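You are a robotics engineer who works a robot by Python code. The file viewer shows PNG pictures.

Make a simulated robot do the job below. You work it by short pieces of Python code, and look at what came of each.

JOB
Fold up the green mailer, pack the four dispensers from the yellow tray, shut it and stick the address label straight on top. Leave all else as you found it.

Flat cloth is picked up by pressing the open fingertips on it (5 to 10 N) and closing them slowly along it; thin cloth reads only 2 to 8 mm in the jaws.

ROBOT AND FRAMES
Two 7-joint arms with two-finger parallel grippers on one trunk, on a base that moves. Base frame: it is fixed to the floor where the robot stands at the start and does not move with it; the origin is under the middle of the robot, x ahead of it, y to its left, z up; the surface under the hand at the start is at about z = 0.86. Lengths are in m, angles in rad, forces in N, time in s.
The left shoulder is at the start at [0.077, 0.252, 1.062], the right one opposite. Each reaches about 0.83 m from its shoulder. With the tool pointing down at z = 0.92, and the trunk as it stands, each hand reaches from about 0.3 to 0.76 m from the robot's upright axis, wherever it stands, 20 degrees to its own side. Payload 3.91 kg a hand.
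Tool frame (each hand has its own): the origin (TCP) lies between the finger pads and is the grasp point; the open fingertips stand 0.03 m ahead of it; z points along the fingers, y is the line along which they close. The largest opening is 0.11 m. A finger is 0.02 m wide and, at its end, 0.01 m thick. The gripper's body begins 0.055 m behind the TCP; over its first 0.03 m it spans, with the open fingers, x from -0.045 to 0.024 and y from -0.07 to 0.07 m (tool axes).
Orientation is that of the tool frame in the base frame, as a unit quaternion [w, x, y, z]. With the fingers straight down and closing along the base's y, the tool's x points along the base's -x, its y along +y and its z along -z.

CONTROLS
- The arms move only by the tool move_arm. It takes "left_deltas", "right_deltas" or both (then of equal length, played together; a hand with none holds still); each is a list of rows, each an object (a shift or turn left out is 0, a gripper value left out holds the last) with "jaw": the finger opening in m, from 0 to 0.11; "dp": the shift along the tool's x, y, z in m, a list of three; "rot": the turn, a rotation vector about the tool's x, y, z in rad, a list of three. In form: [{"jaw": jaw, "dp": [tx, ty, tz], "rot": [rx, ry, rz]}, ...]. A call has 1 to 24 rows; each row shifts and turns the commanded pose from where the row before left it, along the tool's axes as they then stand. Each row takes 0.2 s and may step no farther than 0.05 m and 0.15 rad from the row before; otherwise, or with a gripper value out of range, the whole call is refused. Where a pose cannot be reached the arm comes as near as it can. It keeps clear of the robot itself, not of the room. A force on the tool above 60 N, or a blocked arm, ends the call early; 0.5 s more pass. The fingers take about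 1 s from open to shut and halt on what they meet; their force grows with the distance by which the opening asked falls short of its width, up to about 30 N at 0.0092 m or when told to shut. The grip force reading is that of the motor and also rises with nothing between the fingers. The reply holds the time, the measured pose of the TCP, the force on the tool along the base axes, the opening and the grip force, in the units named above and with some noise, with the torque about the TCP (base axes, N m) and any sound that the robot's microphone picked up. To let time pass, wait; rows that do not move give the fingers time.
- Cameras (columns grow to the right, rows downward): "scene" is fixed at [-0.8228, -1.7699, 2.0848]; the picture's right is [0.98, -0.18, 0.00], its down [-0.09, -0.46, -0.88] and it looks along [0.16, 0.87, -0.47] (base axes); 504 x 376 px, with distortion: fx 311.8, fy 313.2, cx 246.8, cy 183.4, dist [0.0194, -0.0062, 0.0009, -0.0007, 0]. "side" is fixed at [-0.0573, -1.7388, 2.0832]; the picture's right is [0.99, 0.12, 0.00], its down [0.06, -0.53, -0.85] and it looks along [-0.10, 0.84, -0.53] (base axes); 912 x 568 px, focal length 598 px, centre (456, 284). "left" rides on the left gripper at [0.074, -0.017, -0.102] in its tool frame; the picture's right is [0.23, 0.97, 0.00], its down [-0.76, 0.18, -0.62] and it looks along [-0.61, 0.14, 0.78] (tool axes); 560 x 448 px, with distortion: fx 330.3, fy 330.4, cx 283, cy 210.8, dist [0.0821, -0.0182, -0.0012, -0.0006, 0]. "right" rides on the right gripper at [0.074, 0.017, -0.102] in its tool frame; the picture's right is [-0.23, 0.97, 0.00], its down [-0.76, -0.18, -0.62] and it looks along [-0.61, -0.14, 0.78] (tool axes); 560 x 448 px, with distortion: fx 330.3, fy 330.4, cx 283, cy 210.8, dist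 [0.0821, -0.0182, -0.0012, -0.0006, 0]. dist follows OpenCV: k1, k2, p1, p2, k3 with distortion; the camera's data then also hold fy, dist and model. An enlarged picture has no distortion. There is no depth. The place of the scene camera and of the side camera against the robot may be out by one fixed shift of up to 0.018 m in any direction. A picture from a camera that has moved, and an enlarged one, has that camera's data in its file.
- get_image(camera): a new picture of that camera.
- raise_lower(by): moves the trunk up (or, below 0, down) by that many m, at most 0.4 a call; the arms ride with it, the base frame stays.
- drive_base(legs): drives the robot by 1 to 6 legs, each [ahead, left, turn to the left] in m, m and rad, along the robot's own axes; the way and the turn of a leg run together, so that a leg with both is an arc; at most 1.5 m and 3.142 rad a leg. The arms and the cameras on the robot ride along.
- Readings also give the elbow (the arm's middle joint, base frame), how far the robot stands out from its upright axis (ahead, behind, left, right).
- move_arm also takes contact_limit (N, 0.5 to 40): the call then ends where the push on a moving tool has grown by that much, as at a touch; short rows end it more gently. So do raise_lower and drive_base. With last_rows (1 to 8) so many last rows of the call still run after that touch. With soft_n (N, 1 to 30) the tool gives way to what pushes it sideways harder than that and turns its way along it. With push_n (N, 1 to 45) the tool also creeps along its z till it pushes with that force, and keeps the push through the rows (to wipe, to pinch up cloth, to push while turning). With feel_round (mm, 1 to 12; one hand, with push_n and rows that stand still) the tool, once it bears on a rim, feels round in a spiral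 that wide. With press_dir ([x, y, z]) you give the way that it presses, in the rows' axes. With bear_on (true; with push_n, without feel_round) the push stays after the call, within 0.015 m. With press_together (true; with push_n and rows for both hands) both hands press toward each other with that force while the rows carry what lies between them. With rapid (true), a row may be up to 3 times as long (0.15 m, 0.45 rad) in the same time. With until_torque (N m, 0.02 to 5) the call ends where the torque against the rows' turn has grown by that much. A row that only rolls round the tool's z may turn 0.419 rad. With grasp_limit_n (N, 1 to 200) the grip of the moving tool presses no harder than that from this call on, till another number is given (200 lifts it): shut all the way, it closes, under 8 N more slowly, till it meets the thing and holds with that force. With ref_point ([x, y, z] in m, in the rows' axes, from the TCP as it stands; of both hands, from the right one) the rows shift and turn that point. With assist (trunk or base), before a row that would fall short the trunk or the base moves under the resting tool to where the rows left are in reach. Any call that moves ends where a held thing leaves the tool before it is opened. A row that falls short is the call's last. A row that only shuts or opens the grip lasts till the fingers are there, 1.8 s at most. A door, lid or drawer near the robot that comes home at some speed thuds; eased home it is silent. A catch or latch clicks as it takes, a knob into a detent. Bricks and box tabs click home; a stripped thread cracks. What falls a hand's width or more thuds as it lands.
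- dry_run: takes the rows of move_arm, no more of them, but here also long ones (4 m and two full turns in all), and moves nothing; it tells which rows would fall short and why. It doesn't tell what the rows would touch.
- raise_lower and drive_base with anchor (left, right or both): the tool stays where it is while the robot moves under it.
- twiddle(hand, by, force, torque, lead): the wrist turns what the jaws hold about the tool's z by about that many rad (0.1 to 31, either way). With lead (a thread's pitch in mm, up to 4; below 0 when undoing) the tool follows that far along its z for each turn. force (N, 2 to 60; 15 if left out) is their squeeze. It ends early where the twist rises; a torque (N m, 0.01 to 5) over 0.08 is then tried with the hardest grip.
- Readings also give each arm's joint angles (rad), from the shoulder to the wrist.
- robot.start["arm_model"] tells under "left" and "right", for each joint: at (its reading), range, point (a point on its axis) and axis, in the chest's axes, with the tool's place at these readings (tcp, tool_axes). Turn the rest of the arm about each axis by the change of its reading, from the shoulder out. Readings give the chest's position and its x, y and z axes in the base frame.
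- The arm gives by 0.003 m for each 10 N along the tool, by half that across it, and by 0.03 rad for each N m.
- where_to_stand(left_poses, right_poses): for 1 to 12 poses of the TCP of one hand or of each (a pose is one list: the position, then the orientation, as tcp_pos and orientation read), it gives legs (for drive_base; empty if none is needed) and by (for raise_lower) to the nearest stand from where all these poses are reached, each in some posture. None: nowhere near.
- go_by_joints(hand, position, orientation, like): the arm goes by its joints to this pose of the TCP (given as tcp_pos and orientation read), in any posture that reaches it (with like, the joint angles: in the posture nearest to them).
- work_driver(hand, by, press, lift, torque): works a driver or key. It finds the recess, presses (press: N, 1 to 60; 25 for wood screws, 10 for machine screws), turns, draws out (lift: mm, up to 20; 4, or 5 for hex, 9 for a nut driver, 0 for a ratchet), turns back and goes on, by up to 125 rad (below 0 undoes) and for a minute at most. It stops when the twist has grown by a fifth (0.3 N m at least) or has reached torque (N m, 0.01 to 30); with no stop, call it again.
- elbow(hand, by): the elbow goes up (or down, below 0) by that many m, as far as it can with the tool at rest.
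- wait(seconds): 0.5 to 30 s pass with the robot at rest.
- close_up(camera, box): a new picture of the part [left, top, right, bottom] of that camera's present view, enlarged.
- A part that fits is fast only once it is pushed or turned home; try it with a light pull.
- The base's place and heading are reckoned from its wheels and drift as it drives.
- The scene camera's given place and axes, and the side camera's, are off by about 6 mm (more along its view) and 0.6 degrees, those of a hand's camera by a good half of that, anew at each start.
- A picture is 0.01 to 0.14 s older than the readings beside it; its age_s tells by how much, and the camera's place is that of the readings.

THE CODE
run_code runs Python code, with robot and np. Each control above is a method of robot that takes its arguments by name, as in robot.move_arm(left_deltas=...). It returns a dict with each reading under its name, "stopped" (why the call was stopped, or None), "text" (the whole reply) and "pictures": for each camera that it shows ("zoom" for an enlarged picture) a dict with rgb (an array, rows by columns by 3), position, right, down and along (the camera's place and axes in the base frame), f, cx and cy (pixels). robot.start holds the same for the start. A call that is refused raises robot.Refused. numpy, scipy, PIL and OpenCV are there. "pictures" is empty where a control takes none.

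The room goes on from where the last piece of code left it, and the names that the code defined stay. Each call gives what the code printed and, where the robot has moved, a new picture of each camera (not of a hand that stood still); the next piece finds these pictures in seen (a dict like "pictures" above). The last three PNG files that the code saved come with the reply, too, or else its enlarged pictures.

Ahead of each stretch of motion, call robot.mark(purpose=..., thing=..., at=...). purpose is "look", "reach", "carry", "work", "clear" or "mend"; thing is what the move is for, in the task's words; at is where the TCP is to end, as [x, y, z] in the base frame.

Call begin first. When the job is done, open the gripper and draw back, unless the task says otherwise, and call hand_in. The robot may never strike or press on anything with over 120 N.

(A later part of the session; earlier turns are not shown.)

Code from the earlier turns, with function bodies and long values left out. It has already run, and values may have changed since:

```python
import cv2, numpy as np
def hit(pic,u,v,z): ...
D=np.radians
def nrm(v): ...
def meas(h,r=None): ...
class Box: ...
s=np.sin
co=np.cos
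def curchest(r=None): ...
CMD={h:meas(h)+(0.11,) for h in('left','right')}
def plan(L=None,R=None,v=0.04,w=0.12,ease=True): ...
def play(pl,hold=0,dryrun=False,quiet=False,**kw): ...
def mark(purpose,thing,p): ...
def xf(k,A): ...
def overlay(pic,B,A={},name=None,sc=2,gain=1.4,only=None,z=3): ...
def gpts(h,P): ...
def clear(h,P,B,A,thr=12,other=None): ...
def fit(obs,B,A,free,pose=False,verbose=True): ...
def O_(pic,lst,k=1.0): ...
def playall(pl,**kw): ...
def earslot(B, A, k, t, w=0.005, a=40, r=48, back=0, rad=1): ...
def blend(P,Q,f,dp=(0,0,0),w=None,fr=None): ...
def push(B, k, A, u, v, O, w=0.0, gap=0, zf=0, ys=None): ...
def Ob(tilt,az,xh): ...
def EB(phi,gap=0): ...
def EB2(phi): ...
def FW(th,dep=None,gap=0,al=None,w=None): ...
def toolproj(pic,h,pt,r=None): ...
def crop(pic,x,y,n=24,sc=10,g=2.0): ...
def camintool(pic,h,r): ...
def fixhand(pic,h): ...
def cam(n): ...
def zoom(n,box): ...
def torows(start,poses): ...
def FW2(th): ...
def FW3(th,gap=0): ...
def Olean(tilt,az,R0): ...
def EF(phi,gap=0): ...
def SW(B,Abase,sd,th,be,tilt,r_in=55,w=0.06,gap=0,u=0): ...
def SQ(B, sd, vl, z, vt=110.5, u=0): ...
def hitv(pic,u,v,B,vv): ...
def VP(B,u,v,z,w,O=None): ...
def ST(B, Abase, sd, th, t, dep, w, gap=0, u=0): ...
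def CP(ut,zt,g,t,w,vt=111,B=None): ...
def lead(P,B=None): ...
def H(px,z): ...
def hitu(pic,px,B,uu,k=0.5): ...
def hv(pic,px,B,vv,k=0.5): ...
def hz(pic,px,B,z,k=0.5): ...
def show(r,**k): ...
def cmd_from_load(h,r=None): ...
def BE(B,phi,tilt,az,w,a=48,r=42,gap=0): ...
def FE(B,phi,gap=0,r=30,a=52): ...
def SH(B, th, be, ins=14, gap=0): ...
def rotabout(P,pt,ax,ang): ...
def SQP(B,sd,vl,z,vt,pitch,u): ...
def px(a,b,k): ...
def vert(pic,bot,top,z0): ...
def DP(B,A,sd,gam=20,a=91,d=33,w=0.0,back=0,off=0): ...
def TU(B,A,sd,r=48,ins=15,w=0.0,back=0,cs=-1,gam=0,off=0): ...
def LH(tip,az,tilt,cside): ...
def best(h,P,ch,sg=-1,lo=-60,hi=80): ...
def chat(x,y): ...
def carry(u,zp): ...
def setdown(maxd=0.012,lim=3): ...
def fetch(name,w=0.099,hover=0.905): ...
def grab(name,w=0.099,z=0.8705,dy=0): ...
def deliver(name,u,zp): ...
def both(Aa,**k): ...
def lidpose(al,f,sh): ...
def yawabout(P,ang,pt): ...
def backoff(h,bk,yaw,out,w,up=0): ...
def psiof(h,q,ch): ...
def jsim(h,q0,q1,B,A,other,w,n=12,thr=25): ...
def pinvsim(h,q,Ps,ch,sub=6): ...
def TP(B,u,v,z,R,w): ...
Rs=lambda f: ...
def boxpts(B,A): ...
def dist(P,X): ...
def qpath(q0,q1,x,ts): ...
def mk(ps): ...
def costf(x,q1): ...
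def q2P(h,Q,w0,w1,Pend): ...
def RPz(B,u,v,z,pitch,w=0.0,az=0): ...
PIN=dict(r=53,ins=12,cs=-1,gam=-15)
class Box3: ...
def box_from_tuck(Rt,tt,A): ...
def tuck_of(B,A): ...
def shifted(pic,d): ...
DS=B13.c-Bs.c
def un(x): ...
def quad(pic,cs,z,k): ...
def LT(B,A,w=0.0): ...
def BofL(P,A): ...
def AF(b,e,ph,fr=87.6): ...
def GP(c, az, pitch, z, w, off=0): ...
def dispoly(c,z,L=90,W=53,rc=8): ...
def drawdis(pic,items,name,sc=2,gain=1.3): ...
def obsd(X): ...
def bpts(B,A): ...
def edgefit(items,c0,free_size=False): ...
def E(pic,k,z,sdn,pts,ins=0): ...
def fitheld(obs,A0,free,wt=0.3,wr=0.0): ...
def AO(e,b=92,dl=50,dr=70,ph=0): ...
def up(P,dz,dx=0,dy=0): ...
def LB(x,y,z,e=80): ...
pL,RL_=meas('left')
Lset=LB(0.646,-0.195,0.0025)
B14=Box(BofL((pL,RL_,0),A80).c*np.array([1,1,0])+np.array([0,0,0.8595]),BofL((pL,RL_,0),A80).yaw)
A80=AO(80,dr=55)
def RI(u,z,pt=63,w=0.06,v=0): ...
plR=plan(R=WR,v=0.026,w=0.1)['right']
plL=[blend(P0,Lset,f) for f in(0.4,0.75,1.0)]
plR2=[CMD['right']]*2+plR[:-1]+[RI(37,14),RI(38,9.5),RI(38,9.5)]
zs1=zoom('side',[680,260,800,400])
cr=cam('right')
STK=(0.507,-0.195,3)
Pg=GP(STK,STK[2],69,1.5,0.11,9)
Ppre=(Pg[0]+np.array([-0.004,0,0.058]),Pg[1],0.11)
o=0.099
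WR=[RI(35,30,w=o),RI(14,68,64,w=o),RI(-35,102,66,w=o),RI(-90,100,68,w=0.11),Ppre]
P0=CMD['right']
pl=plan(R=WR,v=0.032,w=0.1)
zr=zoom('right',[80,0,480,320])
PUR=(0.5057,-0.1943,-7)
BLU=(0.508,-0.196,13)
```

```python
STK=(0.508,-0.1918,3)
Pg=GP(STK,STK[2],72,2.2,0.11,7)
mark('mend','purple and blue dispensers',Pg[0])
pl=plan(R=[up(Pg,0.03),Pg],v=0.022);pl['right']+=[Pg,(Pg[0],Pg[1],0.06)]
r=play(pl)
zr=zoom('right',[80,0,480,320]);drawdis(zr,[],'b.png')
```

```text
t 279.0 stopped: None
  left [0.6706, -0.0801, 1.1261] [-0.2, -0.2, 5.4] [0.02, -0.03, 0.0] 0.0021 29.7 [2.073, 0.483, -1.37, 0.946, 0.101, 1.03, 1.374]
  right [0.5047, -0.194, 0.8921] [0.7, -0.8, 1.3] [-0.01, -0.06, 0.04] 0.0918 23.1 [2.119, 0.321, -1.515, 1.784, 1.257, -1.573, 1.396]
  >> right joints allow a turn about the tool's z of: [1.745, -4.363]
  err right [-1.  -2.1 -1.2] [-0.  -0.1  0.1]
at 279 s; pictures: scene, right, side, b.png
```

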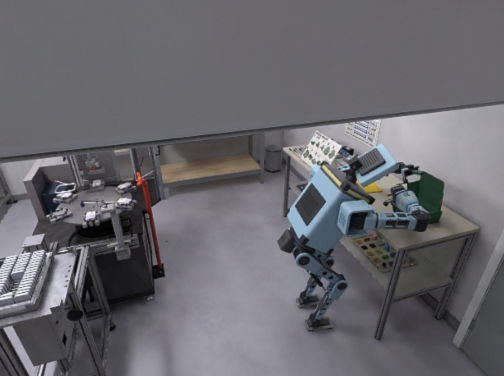

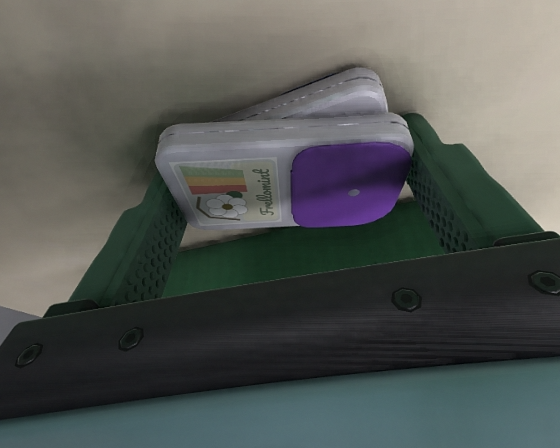

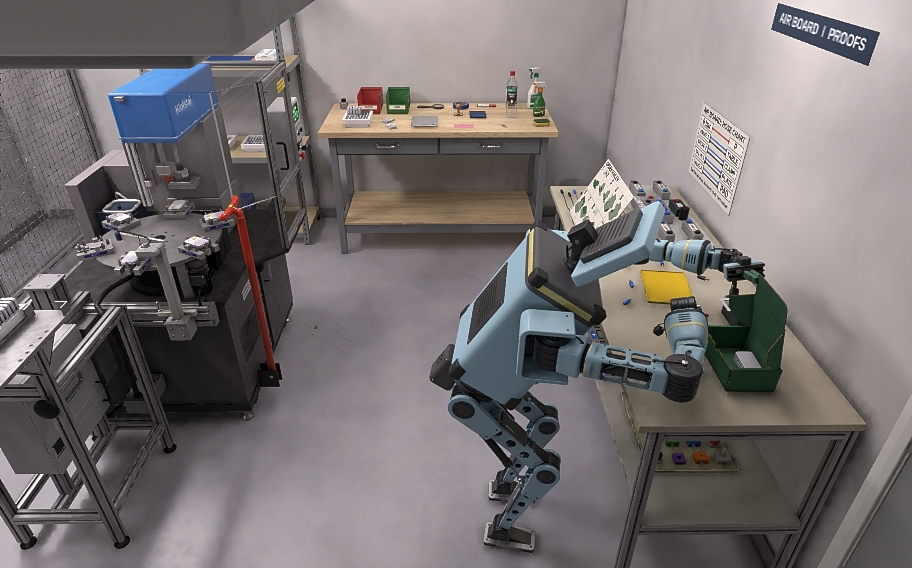

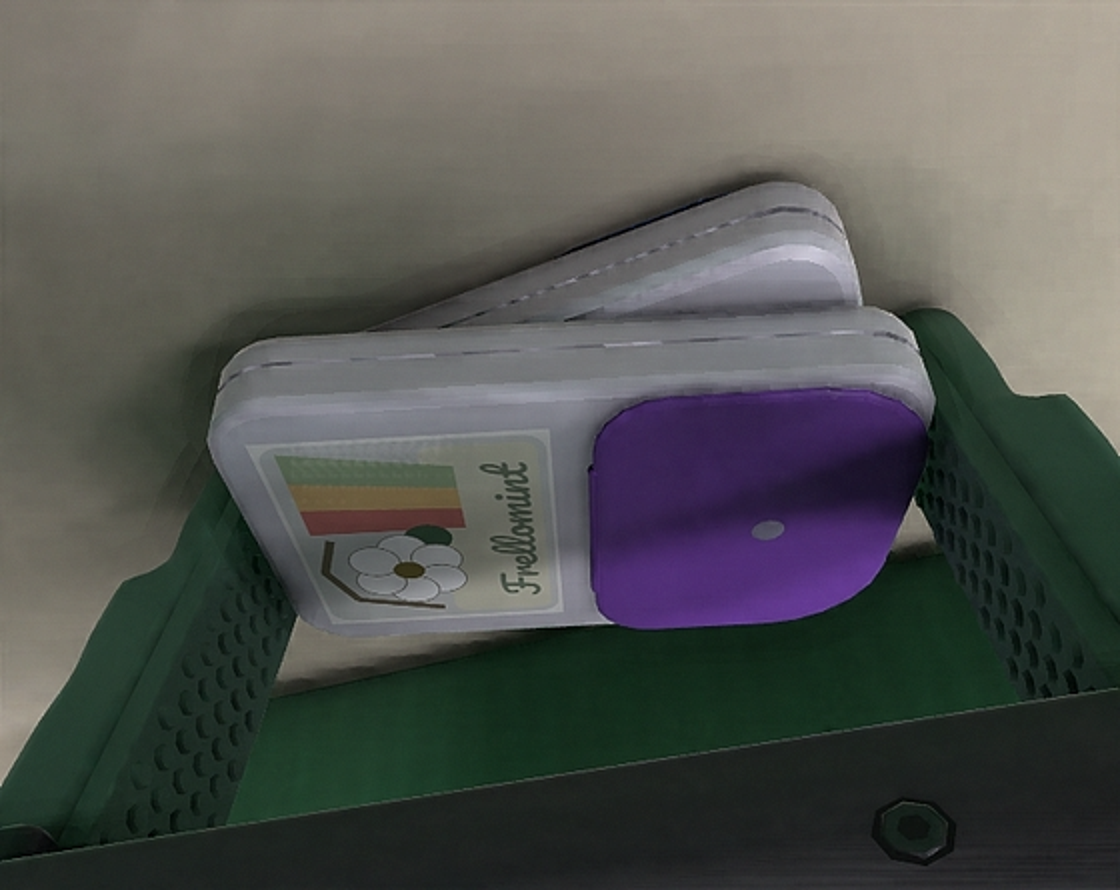

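```python
Pc=CMD['right'];Pu=up(Pc,0.022)
mark('mend','purple and blue dispensers',Pu[0])
r=play(plan(R=[Pu],v=0.012))
zr=zoom('right',[80,0,480,320]);drawdis(zr,[],'b.png')
zs1=zoom('side',[680,320,790,400]);overlay(shifted(zs1,DS),B14,A80,'a.png',sc=1.6,gain=1.7,z=1.5,only=['outR','front'])
```

```text
t 279.8 stopped: None
  left [0.6706, -0.0801, 1.126] [-0.8, -0.4, 6.1] [0.02, -0.01, 0.04] 0.0021 30.1 [2.073, 0.483, -1.37, 0.946, 0.101, 1.03, 1.374]
  right [0.5043, -0.1934, 0.9143] [0.9, -0.2, -0.4] [-0.01, 0.0, 0.02] 0.0918 24.1 [2.149, 0.318, -1.482, 1.777, 1.293, -1.606, 1.388]
  >> right joints allow a turn about the tool's z of: [1.745, -4.363]
  err right [-1.4 -1.5 -1. ] [-0.1  0.2 -0.1]
at 280 s; pictures: scene, right, side, b.png, a.png
```

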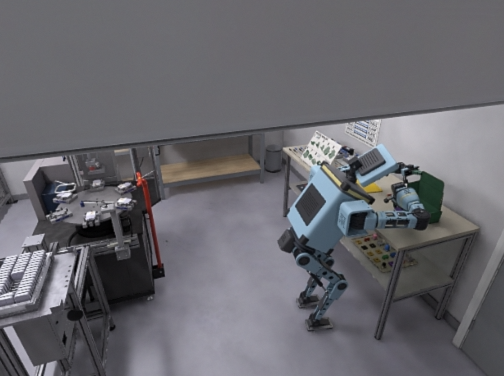

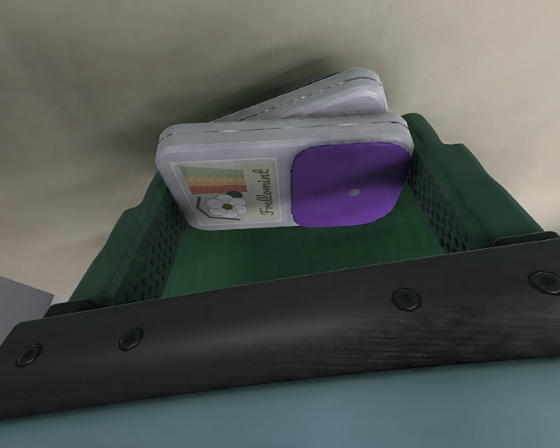

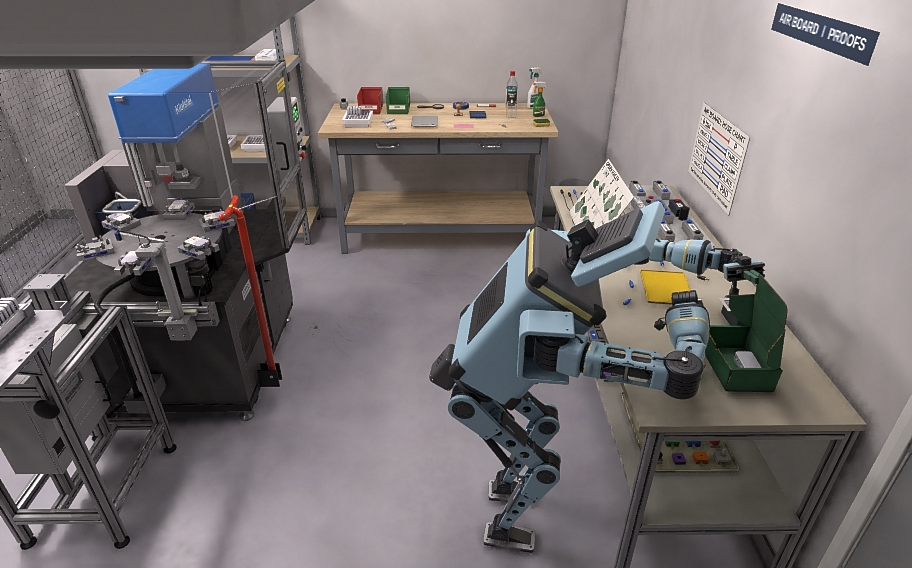

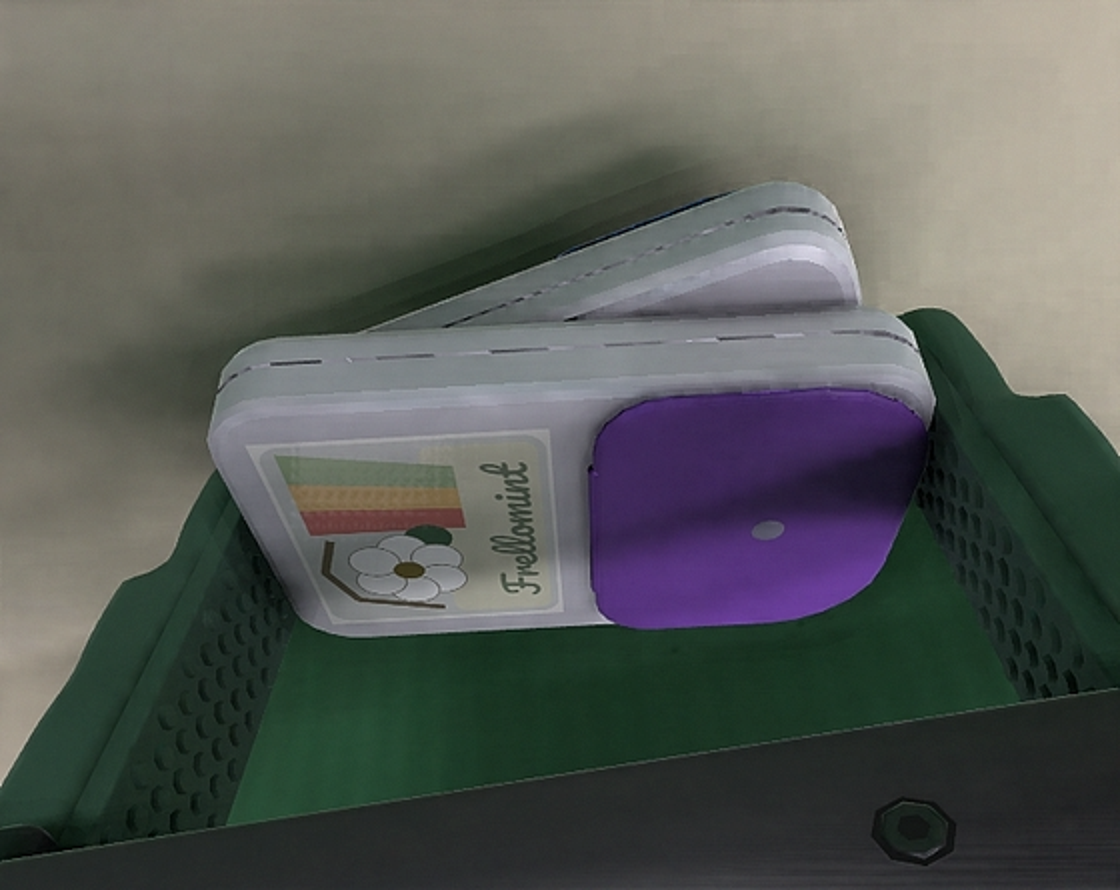

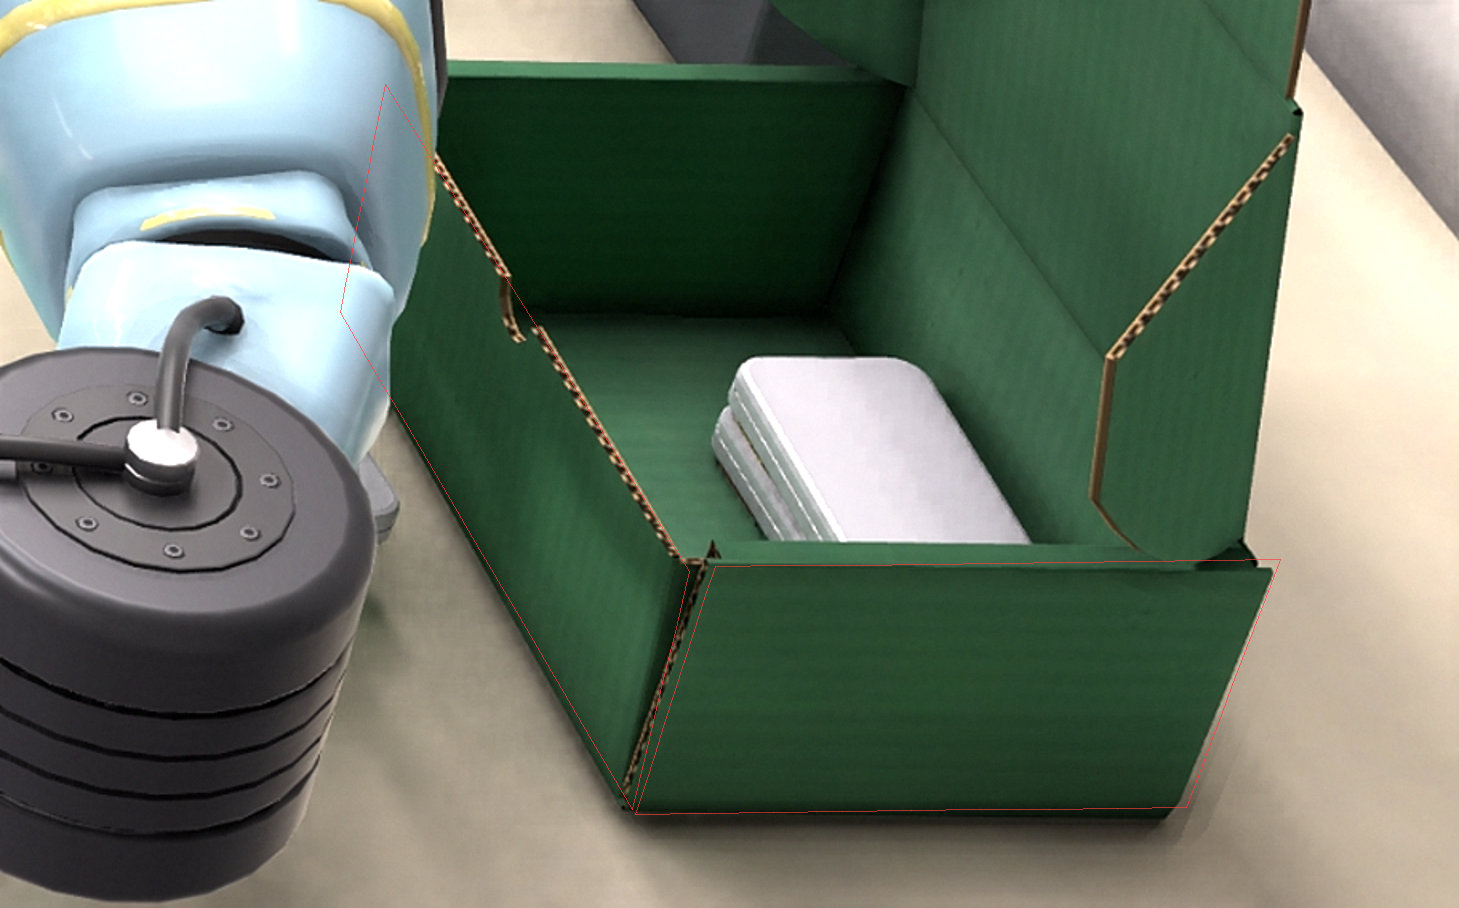

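```python
zs1s=shifted(zs1,DS)
obs=O_(zs1s,[('base',(-73,-108.5,0),(626,808)),('base',(73,-108.5,0),(1166,819)),('base',(73,-108.5,86),(1273,569)),('front',(-154.5,-105,1.5),(682,560)),('base',(71.5,99.5,3),(828,318))],1/1.6)
B15,A15=fit(obs,B14,A80,['front'],pose=True)
def hitk(pic,uv,k,z): return hit(pic,(uv[0]+0.5)/k-0.5,(uv[1]+0.5)/k-0.5,0.8595+z/1000)
for uv,z in(((716,448),11),((770,540),11),((731,395),27),((828,540),27),((1028,542),33),((930,372),33)): print(B15.inv(hitk(zs1s,uv,1.6,z)).round(1))
pR,RR_=meas('right');tip=pR+RR_[:,2]*0.03;dz=(pR[2]-0.8921)*1000;a=nrm(RR_[:,2]*np.array([1,1,0]))
for nm,uv,z in(('blue near',(790,208),9),('pur near',(260,365),23),('pur far R',(340,636),30),('pur far L',(760,625),31)):
    X=hitk(zr,uv,2,z+dz);print(nm,((X-tip)@a*1000).round(1))
def RI(u,z,pt=63,w=0.06,v=0): return RPz(B15,u,v,z,pt,w)
WR=[RI(-128,70,72,v=18),RI(-108,100,73,v=12),RI(-60,103,74,v=3),RI(-24,78,75),RI(-18,36,75),RI(-18,11,75)]
plR=plan(R=WR,v=0.026,w=0.1)['right']
for Q in plR: print(B15.inv(Q[0]+Q[1][:,2]*0.03).round(),clear('right',(Q[0],Q[1],0.103),B15,A15,16,Lset))
```

```text
{'back': 92.0, 'lid': 8.0, 'earBL': 90.0, 'dustR': 55.0, 'earBR': 90.0, 'front': 88.1, 'earFR': 90.0, 'earFL': 90.0, 'outR': 90.0, 'stripR': 88.0, 'inR': 92.0, 'outL': 90.0, 'stripL': 88.0, 'inL': 91.0, 'dustL': 50.0, 'tuck': 0.0} [ 0.6418 -0.1944  0.8595] 7.82 res mm [[-1.6, 4.4], [1.8, -0.9], [-1.7, -1.5], [0.1, 3.2], [1.4, -1.2]]
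[ 7.2 30.7 11. ]
[ 5.8 -8.7 11. ]
[ 8.9 34.3 27. ]
[  9.5 -27.8  27. ]
[ 58.4 -36.6  33. ]
[63.9 35.9 33. ]
blue near -36.8
pur near -42.6
pur far R 2.9
pur far L 18.2
[-127.   20.   40.] 
[-128.   19.   64.] 
[-122.   16.   87.] 
[-105.   11.  101.] 
[-81.   7. 102.] 
[-57.   3. 103.] 
[-34.   1.  91.] 
[-22.  -0.  72.] 
[-19.  -0.  48.] 
[-18.  -0.  23.] 
[-18.  -0.  11.] f+/base 5, f-/base 5, body/front 12, f+/table 8, f-/table 8
at 280 s; pictures: none, as the robot has not moved
```

```python
plR2=plR[:-1]+[RI(-19,14,75),RI(-18,10.3,75),RI(-14.5,10,75),RI(-14.5,10,75)]
mark('mend','purple and blue dispensers',plR2[-1][0])
r=play({'right':plR2})
cr=cam('right');overlay(cr,B15,A15,'b.png',sc=2.4,gain=2.0,z=3,only=['base','back','inR','inL'])
```

```text
t 282.7 stopped: None
  left [0.6704, -0.0806, 1.126] [-0.7, -0.6, 5.6] [0.08, -0.02, 0.04] 0.0021 29.5 [2.068, 0.482, -1.37, 0.946, 0.101, 1.03, 1.372]
  right [0.6181, -0.1983, 0.8998] [-1.0, -1.3, 1.5] [-0.01, -0.02, -0.03] 0.0918 23.8 [2.114, 0.188, -1.477, 1.241, 1.311, -1.489, 0.906]
  >> right joints allow a turn about the tool's z of: [2.094, -3.84]
  err right [-1.7 -0.9  1.3] [-0.2 -0.2  0.2]
at 283 s; pictures: scene, right, side, b.png
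```

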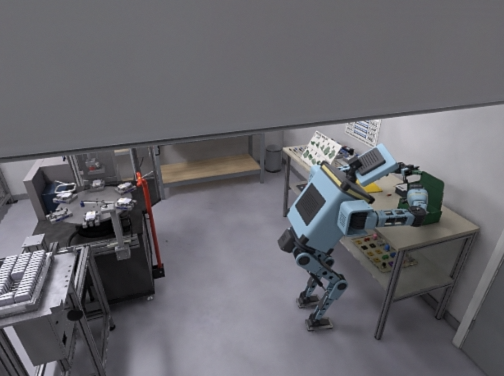

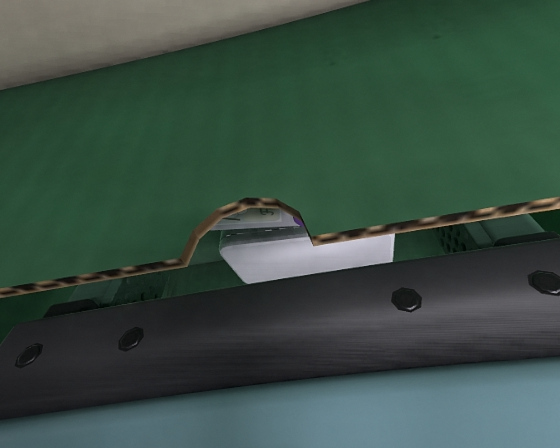

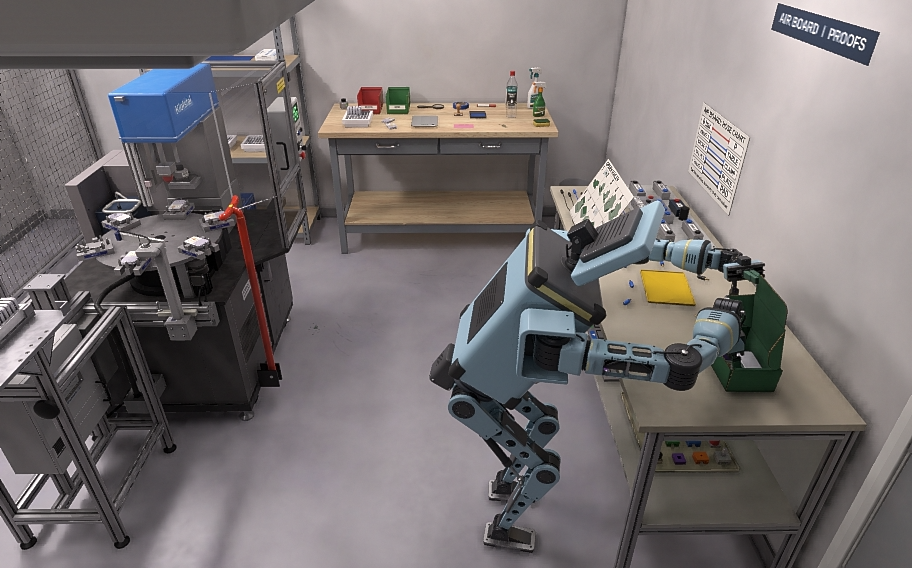

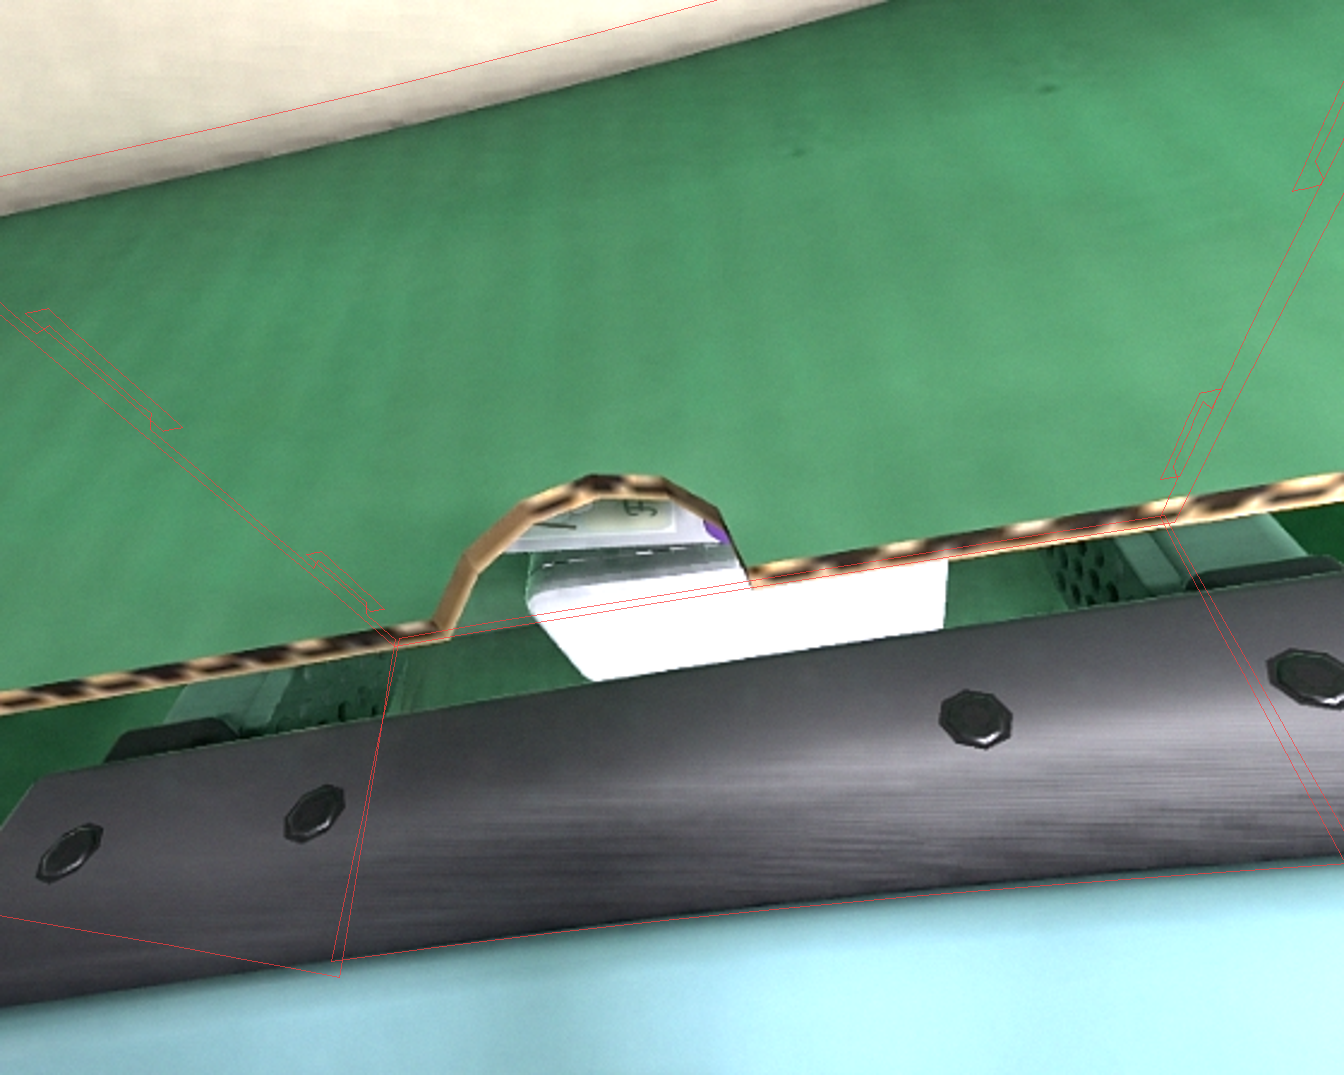

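```python
for uv,z in(((0,216),0.5),((885,0),0.5),((445,622),83),((752,568),83),((0,692),83),((1340,474),83),((540,594),33),((740,566),33),((600,680),33),((940,630),33),((520,551),33),((720,540),33)): print(uv,B15.inv(hitk(cr,uv,2.4,z)).round(1))
pR,RR_=meas('right');print(B15.inv(pR+RR_[:,2]*0.03))
```

```text
(0, 216) [-66.8 -94.    0.5]
(885, 0) [-66.6  37.2   0.5]
(445, 622) [-66.6 -14.3  83. ]
(752, 568) [-67.1  10.9  83. ]
(0, 692) [-67.4 -52.8  83. ]
(1340, 474) [-67.1  50.3  83. ]
(540, 594) [ 10.6 -37.7  33. ]
(740, 566) [12.5  2.5 33. ]
(600, 680) [ 53.3 -38.3  33. ]
(940, 630) [53.  41.9 33. ]
(520, 551) [ -5.  -35.7  33. ]
(720, 540) [ 2.4  0.4 33. ]
[-16.1688  -0.7732  11.3479]
at 283 s; pictures: none, as the robot has not moved
```

```python
W=[RI(-10,11,75),RI(-5.5,11,75),RI(-3.5,10.3,75),RI(-3.5,10.3,75)]
mark('mend','purple and blue dispensers',W[-1][0])
r=play({'right':W})
cr=cam('right');overlay(cr,B15,A15,'b.png',sc=2.4,gain=2.0,z=3,only=['base'])
zs1=zoom('side',[680,260,800,400]);overlay(shifted(zs1,DS),B15,A15,'a.png',sc=1.6,gain=1.7,z=1.5,only=['tuck','lid','back','outR','front','dustR','dustL'])
```

```text
t 283.6 stopped: None
  left [0.6707, -0.0804, 1.1257] [-1.3, -1.7, 5.7] [0.01, -0.04, 0.18] 0.0021 30.2 [2.066, 0.485, -1.37, 0.951, 0.101, 1.023, 1.368]
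  right [0.6306, -0.1971, 0.8976] [-2.6, -0.4, 0.4] [-0.04, -0.01, -0.04] 0.0918 23.9 [2.112, 0.161, -1.473, 1.168, 1.311, -1.482, 0.864]
  >> right joints allow a turn about the tool's z of: [2.618, -3.84]
  err right [-0.1 -1.2 -1.2] [-0.2 -0.2  0.1]
at 284 s; pictures: scene, right, side, b.png, a.png
```

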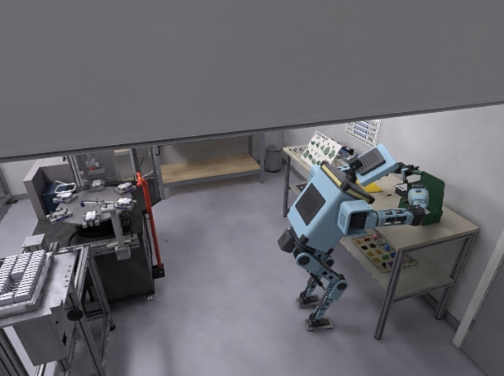

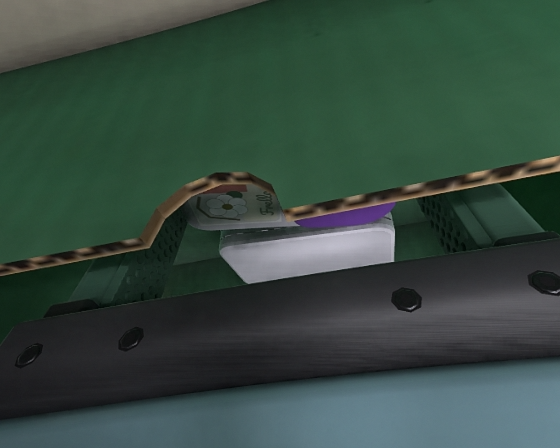

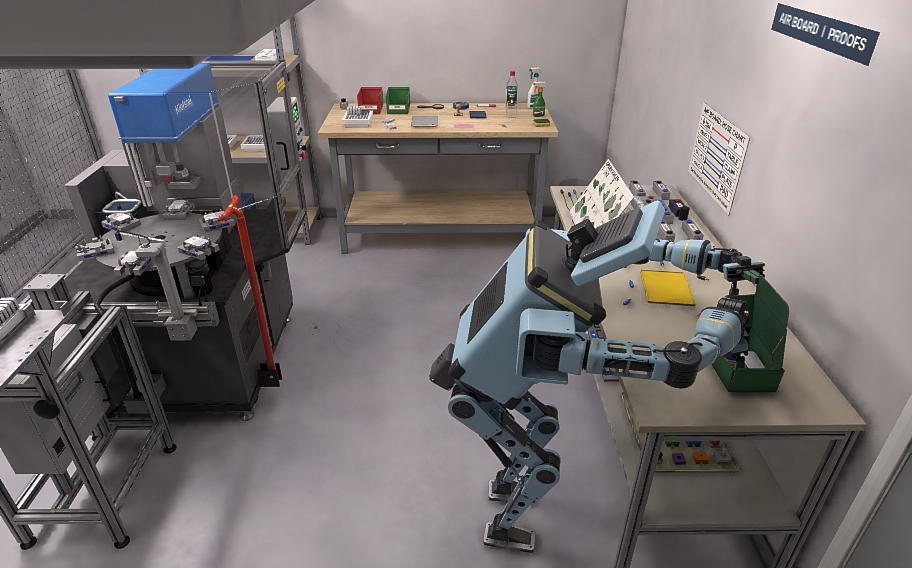

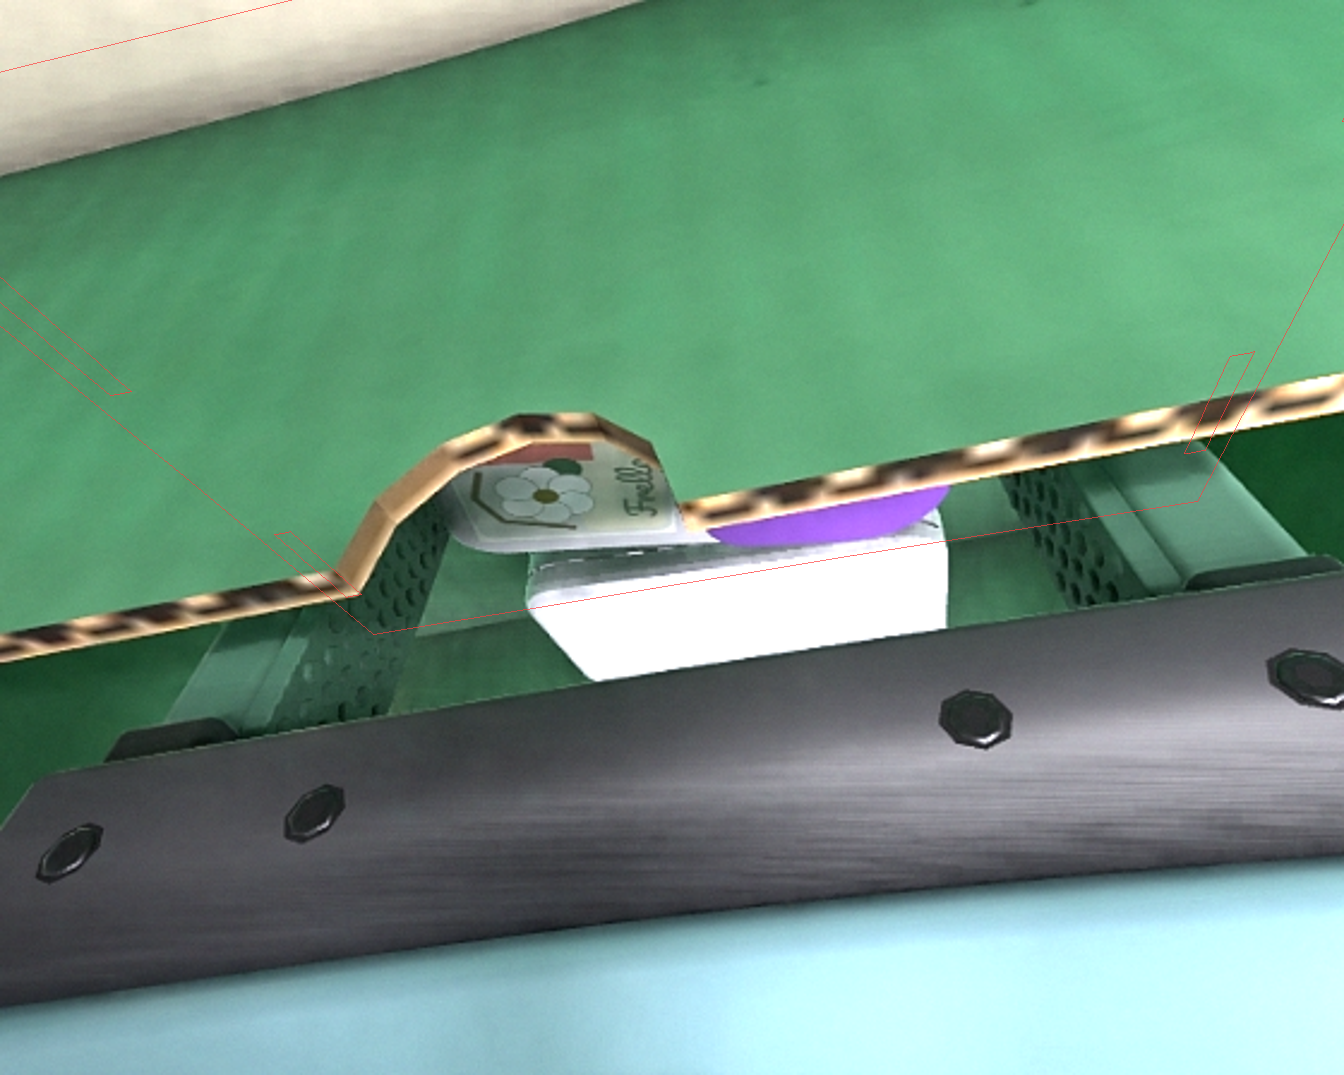

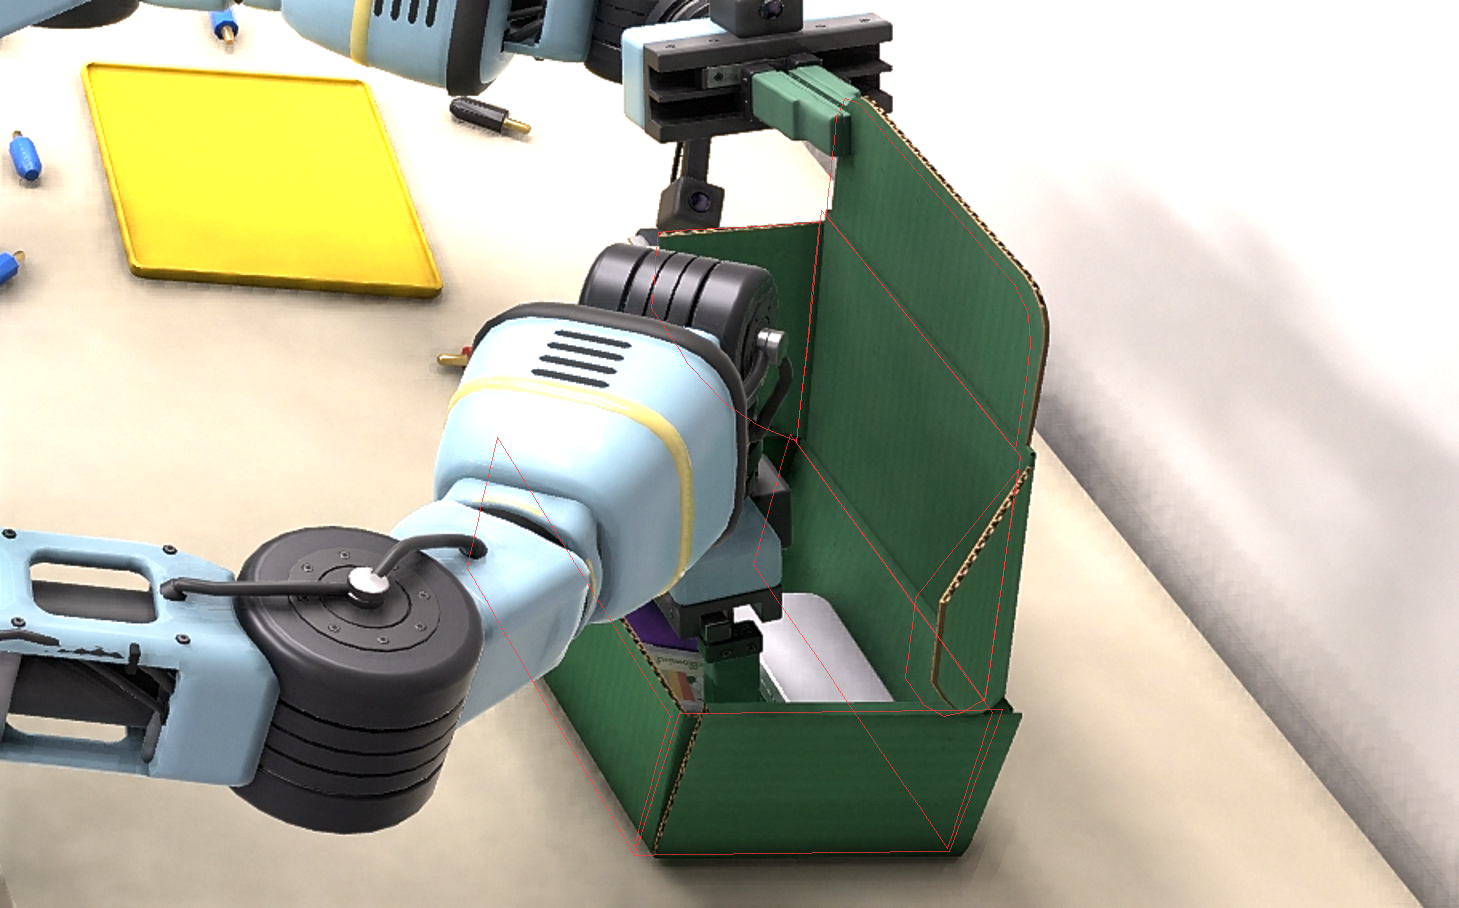

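```python
for uv,z in(((0,176),0.5),((645,0),0.5),((345,572),83),((686,508),83),((0,638),83),((1340,376),83),((540,594),33),((930,535),33),((420,635),3),((528,622),3),((500,551),33),((850,541),33)): print(uv,B15.inv(hitk(cr,uv,2.4,z)).round(1))
pR,RR_=meas('right');print(B15.inv(pR+RR_[:,2]*0.03))
```

```text
(0, 176) [-60.8 -87.1   0.5]
(645, 0) [-62.7   6.7   0.5]
(345, 572) [-66.2 -15.7  83. ]
(686, 508) [-66.6   7.8  83. ]
(0, 638) [-65.6 -41.5  83. ]
(1340, 376) [-68.   43.6  83. ]
(540, 594) [ 19.2 -36.8  33. ]
(930, 535) [21.  37.2 33. ]
(420, 635) [ 77.2 -95.5   3. ]
(528, 622) [ 79.8 -64.6   3. ]
(500, 551) [  3.  -38.1  33. ]
(850, 541) [18.6 23.  33. ]
[-3.6213 -1.2925  9.148 ]
at 284 s; pictures: none, as the robot has not moved
```

```python
B16=Box(B15.P(9,0,0),D(9.3))
def lidax(A):
    R,t=xf('lid',A);return R[:,0],R[:,2]
def OLf(A,gam=30,beta=8):
    a,n=lidax(A);v=np.array([0,1.,0]);h=-co(D(beta))*v+s(D(beta))*n
    z=co(D(gam))*h-s(D(gam))*a;x=-(co(D(gam))*a+s(D(gam))*h);return np.stack([x,np.cross(z,x),z],1)
def ORf(az=65,pitch=25): return B16.R.T@RPz(B16,0,0,0,pitch,0,az)[1]
def FL(B,A,gap=0,w=0.040,a=88,d=38,**k):
    O=OLf(A,**k);ys=1 if O[:,1]@lidax(A)[1]>0 else -1
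    return push(B,'dustL',A,155+a,97.5+d,O,w,gap,0,ys)
def FR(B,A,gap=0,a=88,d=38,**k): return push(B,'dustR',A,155+a,-97.5-d,ORf(**k),0.0,gap)
ch=curchest()
def hd(h,P): return round(obsd(np.vstack(list(gpts(h,P).values()))))
for e,th,gp in((82,48,14),(82,48,0),(82,70,0),(82,90,0),(82,97,0),(65,97,0),(50,96,0),(45,96,0)):
    A=AO(e,91,th,th);PL=FL(B16,A,gp);PR=FR(B16,A,gp)
    print(e,th,gp,'L',B16.inv(PL[0]+PL[1][:,2]*0.03).round(),clear('left',PL,B16,A,9),'holder',hd('left',PL),best('left',PL,ch,1))
    print('        R',B16.inv(PR[0]+PR[1][:,2]*0.03).round(),clear('right',PR,B16,A,12),best('right',PR,ch,-1),best('right',PR,ch,1))
def RW(B,u=25,dz=0,az=65,pitch=25,v=-104):
    P=RPz(B,u,v,0,pitch,0,az);O=B.R.T@P[1];low=O@np.array([10,0,0.])
    return RPz(B,u-low[0],v-low[1],87.5+dz-low[2],pitch,0,az)
for e,ph in((56,0),(50,60),(38,98),(29,100)):
    A=AF(88,e,ph);PR=RW(B16);PL=TU(B16,A,'L',w=0.003,**PIN);print(e,ph,clear('right',PR,B16,A,14),best('right',PR,ch,-1),'| L holder',hd('left',PL),best('left',PL,ch,1))
```

```text
82 48 14 L [ 71. 136. 172.]  holder 65 0.58/-18 [ 2.2  0.4 -1.2  0.6 -0.9  1.4  1.8]
        R [  48. -142.  169.]  0.68/-29 [ 2.   0.4 -1.   0.7  2.1 -1.3 -1.1] 0.68/-29 [ 2.   0.4 -1.   0.7 -1.   1.3  2. ]
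82 48 0 L [ 61. 126. 171.] f-/dustL 0 holder 64 0.69/ -6 [ 2.2  0.4 -1.5  0.7 -0.7  1.3  1.8]
        R [  39. -131.  168.] f+/dustR 0, f-/dustR 9 0.75/-29 [ 2.   0.5 -1.   0.8  2.1 -1.3 -1.1] 0.81/-18 [ 2.1  0.5 -1.2  0.8 -0.8  1.2  2. ]
82 70 0 L [ 51. 114. 169.] f-/dustL 0 holder 64 0.75/ -6 [ 2.2  0.4 -1.5  0.8 -0.7  1.3  1.8]
        R [  28. -121.  166.] f+/dustR 1, f-/dustR 7 0.79/-29 [ 2.   0.5 -1.   1.   2.1 -1.2 -1. ] 0.87/-18 [ 2.1  0.6 -1.2  1.  -0.9  1.1  2.1]
82 90 0 L [ 46. 101. 169.] f+/lid 5, f+/dustL 5, f-/dustL 0 holder 64 0.75/-12 [ 2.2  0.4 -1.3  0.9 -0.8  1.3  1.9]
        R [  22. -107.  165.] f+/dustR 1, f-/dustR 5 0.82/-29 [ 2.   0.5 -1.   1.   2.  -1.2 -0.9] 0.86/-18 [ 2.1  0.6 -1.2  1.  -0.9  1.1  2.1]
82 97 0 L [ 46.  97. 169.] f+/lid 4, f+/dustL 5, f-/dustL 0 holder 64 0.76/-12 [ 2.2  0.4 -1.3  0.9 -0.8  1.2  1.9]
        R [  21. -102.  165.] f+/dustR 1, f-/dustR 4 0.82/-29 [ 1.9  0.5 -1.   1.1  2.  -1.2 -0.9] 0.86/-12 [ 2.1  0.6 -1.3  1.1 -0.8  1.   2.1]
65 97 0 L [ 22.  97. 157.] f+/lid 4, f+/dustL 5, f-/dustL 0 holder 58 0.93/-18 [ 2.   0.6 -1.2  1.3 -1.1  1.   1.9]
        R [  -1. -102.  147.] f+/dustR 1, f-/dustR 3 0.85/-29 [ 1.9  0.6 -0.9  1.2  2.  -1.1 -0.9] 0.86/-12 [ 2.1  0.7 -1.3  1.2 -0.8  1.   2.1]
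50 96 0 L [  4.  98. 142.] f+/lid 4, f+/dustL 5, f-/dustL 0 holder 53 0.98/-29 [ 1.8  0.6 -0.9  1.5 -1.5  1.   1.9]
        R [ -15. -103.  126.] f+/dustR 1, f-/dustR 4 0.87/-29 [ 1.8  0.6 -0.9  1.3  2.  -1.1 -0.9] 0.89/ -6 [ 2.1  0.7 -1.4  1.3 -0.7  0.9  2.1]
45 96 0 L [ -0.  98. 136.] f+/lid 4, f+/dustL 5, f-/dustL 0 holder 52 0.91/-42 [ 1.6  0.5 -0.7  1.6 -1.7  1.1  1.9]
        R [ -18. -103.  118.] f+/dustR 1, f-/dustR 4 0.88/-29 [ 1.8  0.7 -0.9  1.3  2.  -1.1 -0.9] 0.90/ -6 [ 2.1  0.7 -1.4  1.3 -0.7  0.9  2.1]
56 0 f+/dustR -4, f-/dustR -1, f+/earBR 9, f-/earBR 7, f+/outR 1, f-/outR 0, f+/stripR -0, f-/stripR 0, f+/inR -0, f-/inR 2 0.83/-29 [ 1.8  0.5 -1.   1.   2.  -1.1 -1. ] | L holder 47 1.02/-18 [ 1.9  0.6 -1.2  1.3 -0.1  0.9  1. ]
50 60 f-/lid 14, f+/dustR -4, f-/dustR -2, f+/earBR 9, f-/earBR 7, f+/outR 1, f-/outR 0, f+/stripR -0, f-/stripR 0, f+/inR -0, f-/inR 2 0.83/-29 [ 1.8  0.5 -1.   1.   2.  -1.1 -1. ] | L holder 66 1.00/-12 [ 1.9  0.7 -1.3  1.4 -0.3  1.  -0. ]
38 98 f+/lid 10, f-/lid 5, f+/dustR -5, f-/dustR -2, f+/earBR 9, f-/earBR 7, f+/outR 1, f-/outR 0, f+/stripR -0, f-/stripR 0, f+/inR -0, f-/inR 2 0.83/-29 [ 1.8  0.5 -1.   1.   2.  -1.1 -1. ] | L holder 51 1.04/-24 [ 1.7  0.6 -1.   1.5 -0.8  1.  -0.6]
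29 100 f+/lid 2, f-/lid 0, f+/dustR -4, f-/dustR -1, f+/earBR 9, f-/earBR 7, f+/outR 1, f-/outR 0, f+/stripR -0, f-/stripR 0, f+/inR -0, f-/inR 2 0.83/-29 [ 1.8  0.5 -1.   1.   2.  -1.1 -1. ] | L holder 47 0.98/-36 [ 1.5  0.6 -0.8  1.5 -1.1  1.  -0.6]
at 284 s; pictures: none, as the robot has not moved
```

```python
o=0.103;P0=CMD['right']
WR=[RI(-8,36,75,o),RI(-30,56,75,o),RI(-48,63,75,o)]
pl=plan(R=WR,v=0.024,w=0.1,ease=True)['right']
pl=[(P0[0],P0[1],o)]+[(P[0],P[1],o) for P in pl]+[RI(-53,64,75,o),RI(-56,64.5,75,o),RI(-56,64.5,75,o),RI(-52,76,75,o),RI(-56,100,73,o),RI(-66,118,70,0.085,v=-10),RI(-72,126,68,0.07,v=-18)]
print([clear('right',Q,B16,AO(80,91,50,45),6) for Q in pl])
mark('clear','dispensers in the green mailer',pl[-1][0])
r=play({'right':pl})
cr=cam('right');overlay(cr,B16,AO(80,91,50,45),'b.png',sc=2.4,gain=1.8,z=1.5,only=['base','front','back','outR','outL'])
zs1=zoom('side',[680,260,800,400]);overlay(shifted(zs1,DS),B16,AO(80,91,50,45),'a.png',sc=1.6,gain=1.7,z=1.5,only=['tuck','lid','back','outR','front','dustR','dustL'])
```

```text
['f+/base 5, f-/base 5', '', '', '', '', 'f+/front 4, f-/front 1', 'f+/front -0, f-/front -3', 'f+/front -3, f-/front -4', 'f+/front -3, f-/front -4', 'f+/front 4, f-/front 2', '', '', '']
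t 286.9 stopped: None
  left [0.671, -0.0794, 1.1268] [-0.7, 0.1, 5.4] [0.0, -0.02, -0.01] 0.0021 30.4 [2.065, 0.482, -1.37, 0.942, 0.103, 1.033, 1.368]
  right [0.5603, -0.2249, 1.0135] [1.3, -0.4, 0.5] [-0.01, -0.04, 0.01] 0.0711 0.4 [2.278, 0.36, -1.388, 1.609, 1.374, -1.625, 1.091]
  >> right joints allow a turn about the tool's z of: [1.92, -4.014]
  err right [-1.5 -1.4  0.2] [0.2 0.  0.1]
at 287 s; pictures: scene, right, side, b.png, a.png
```

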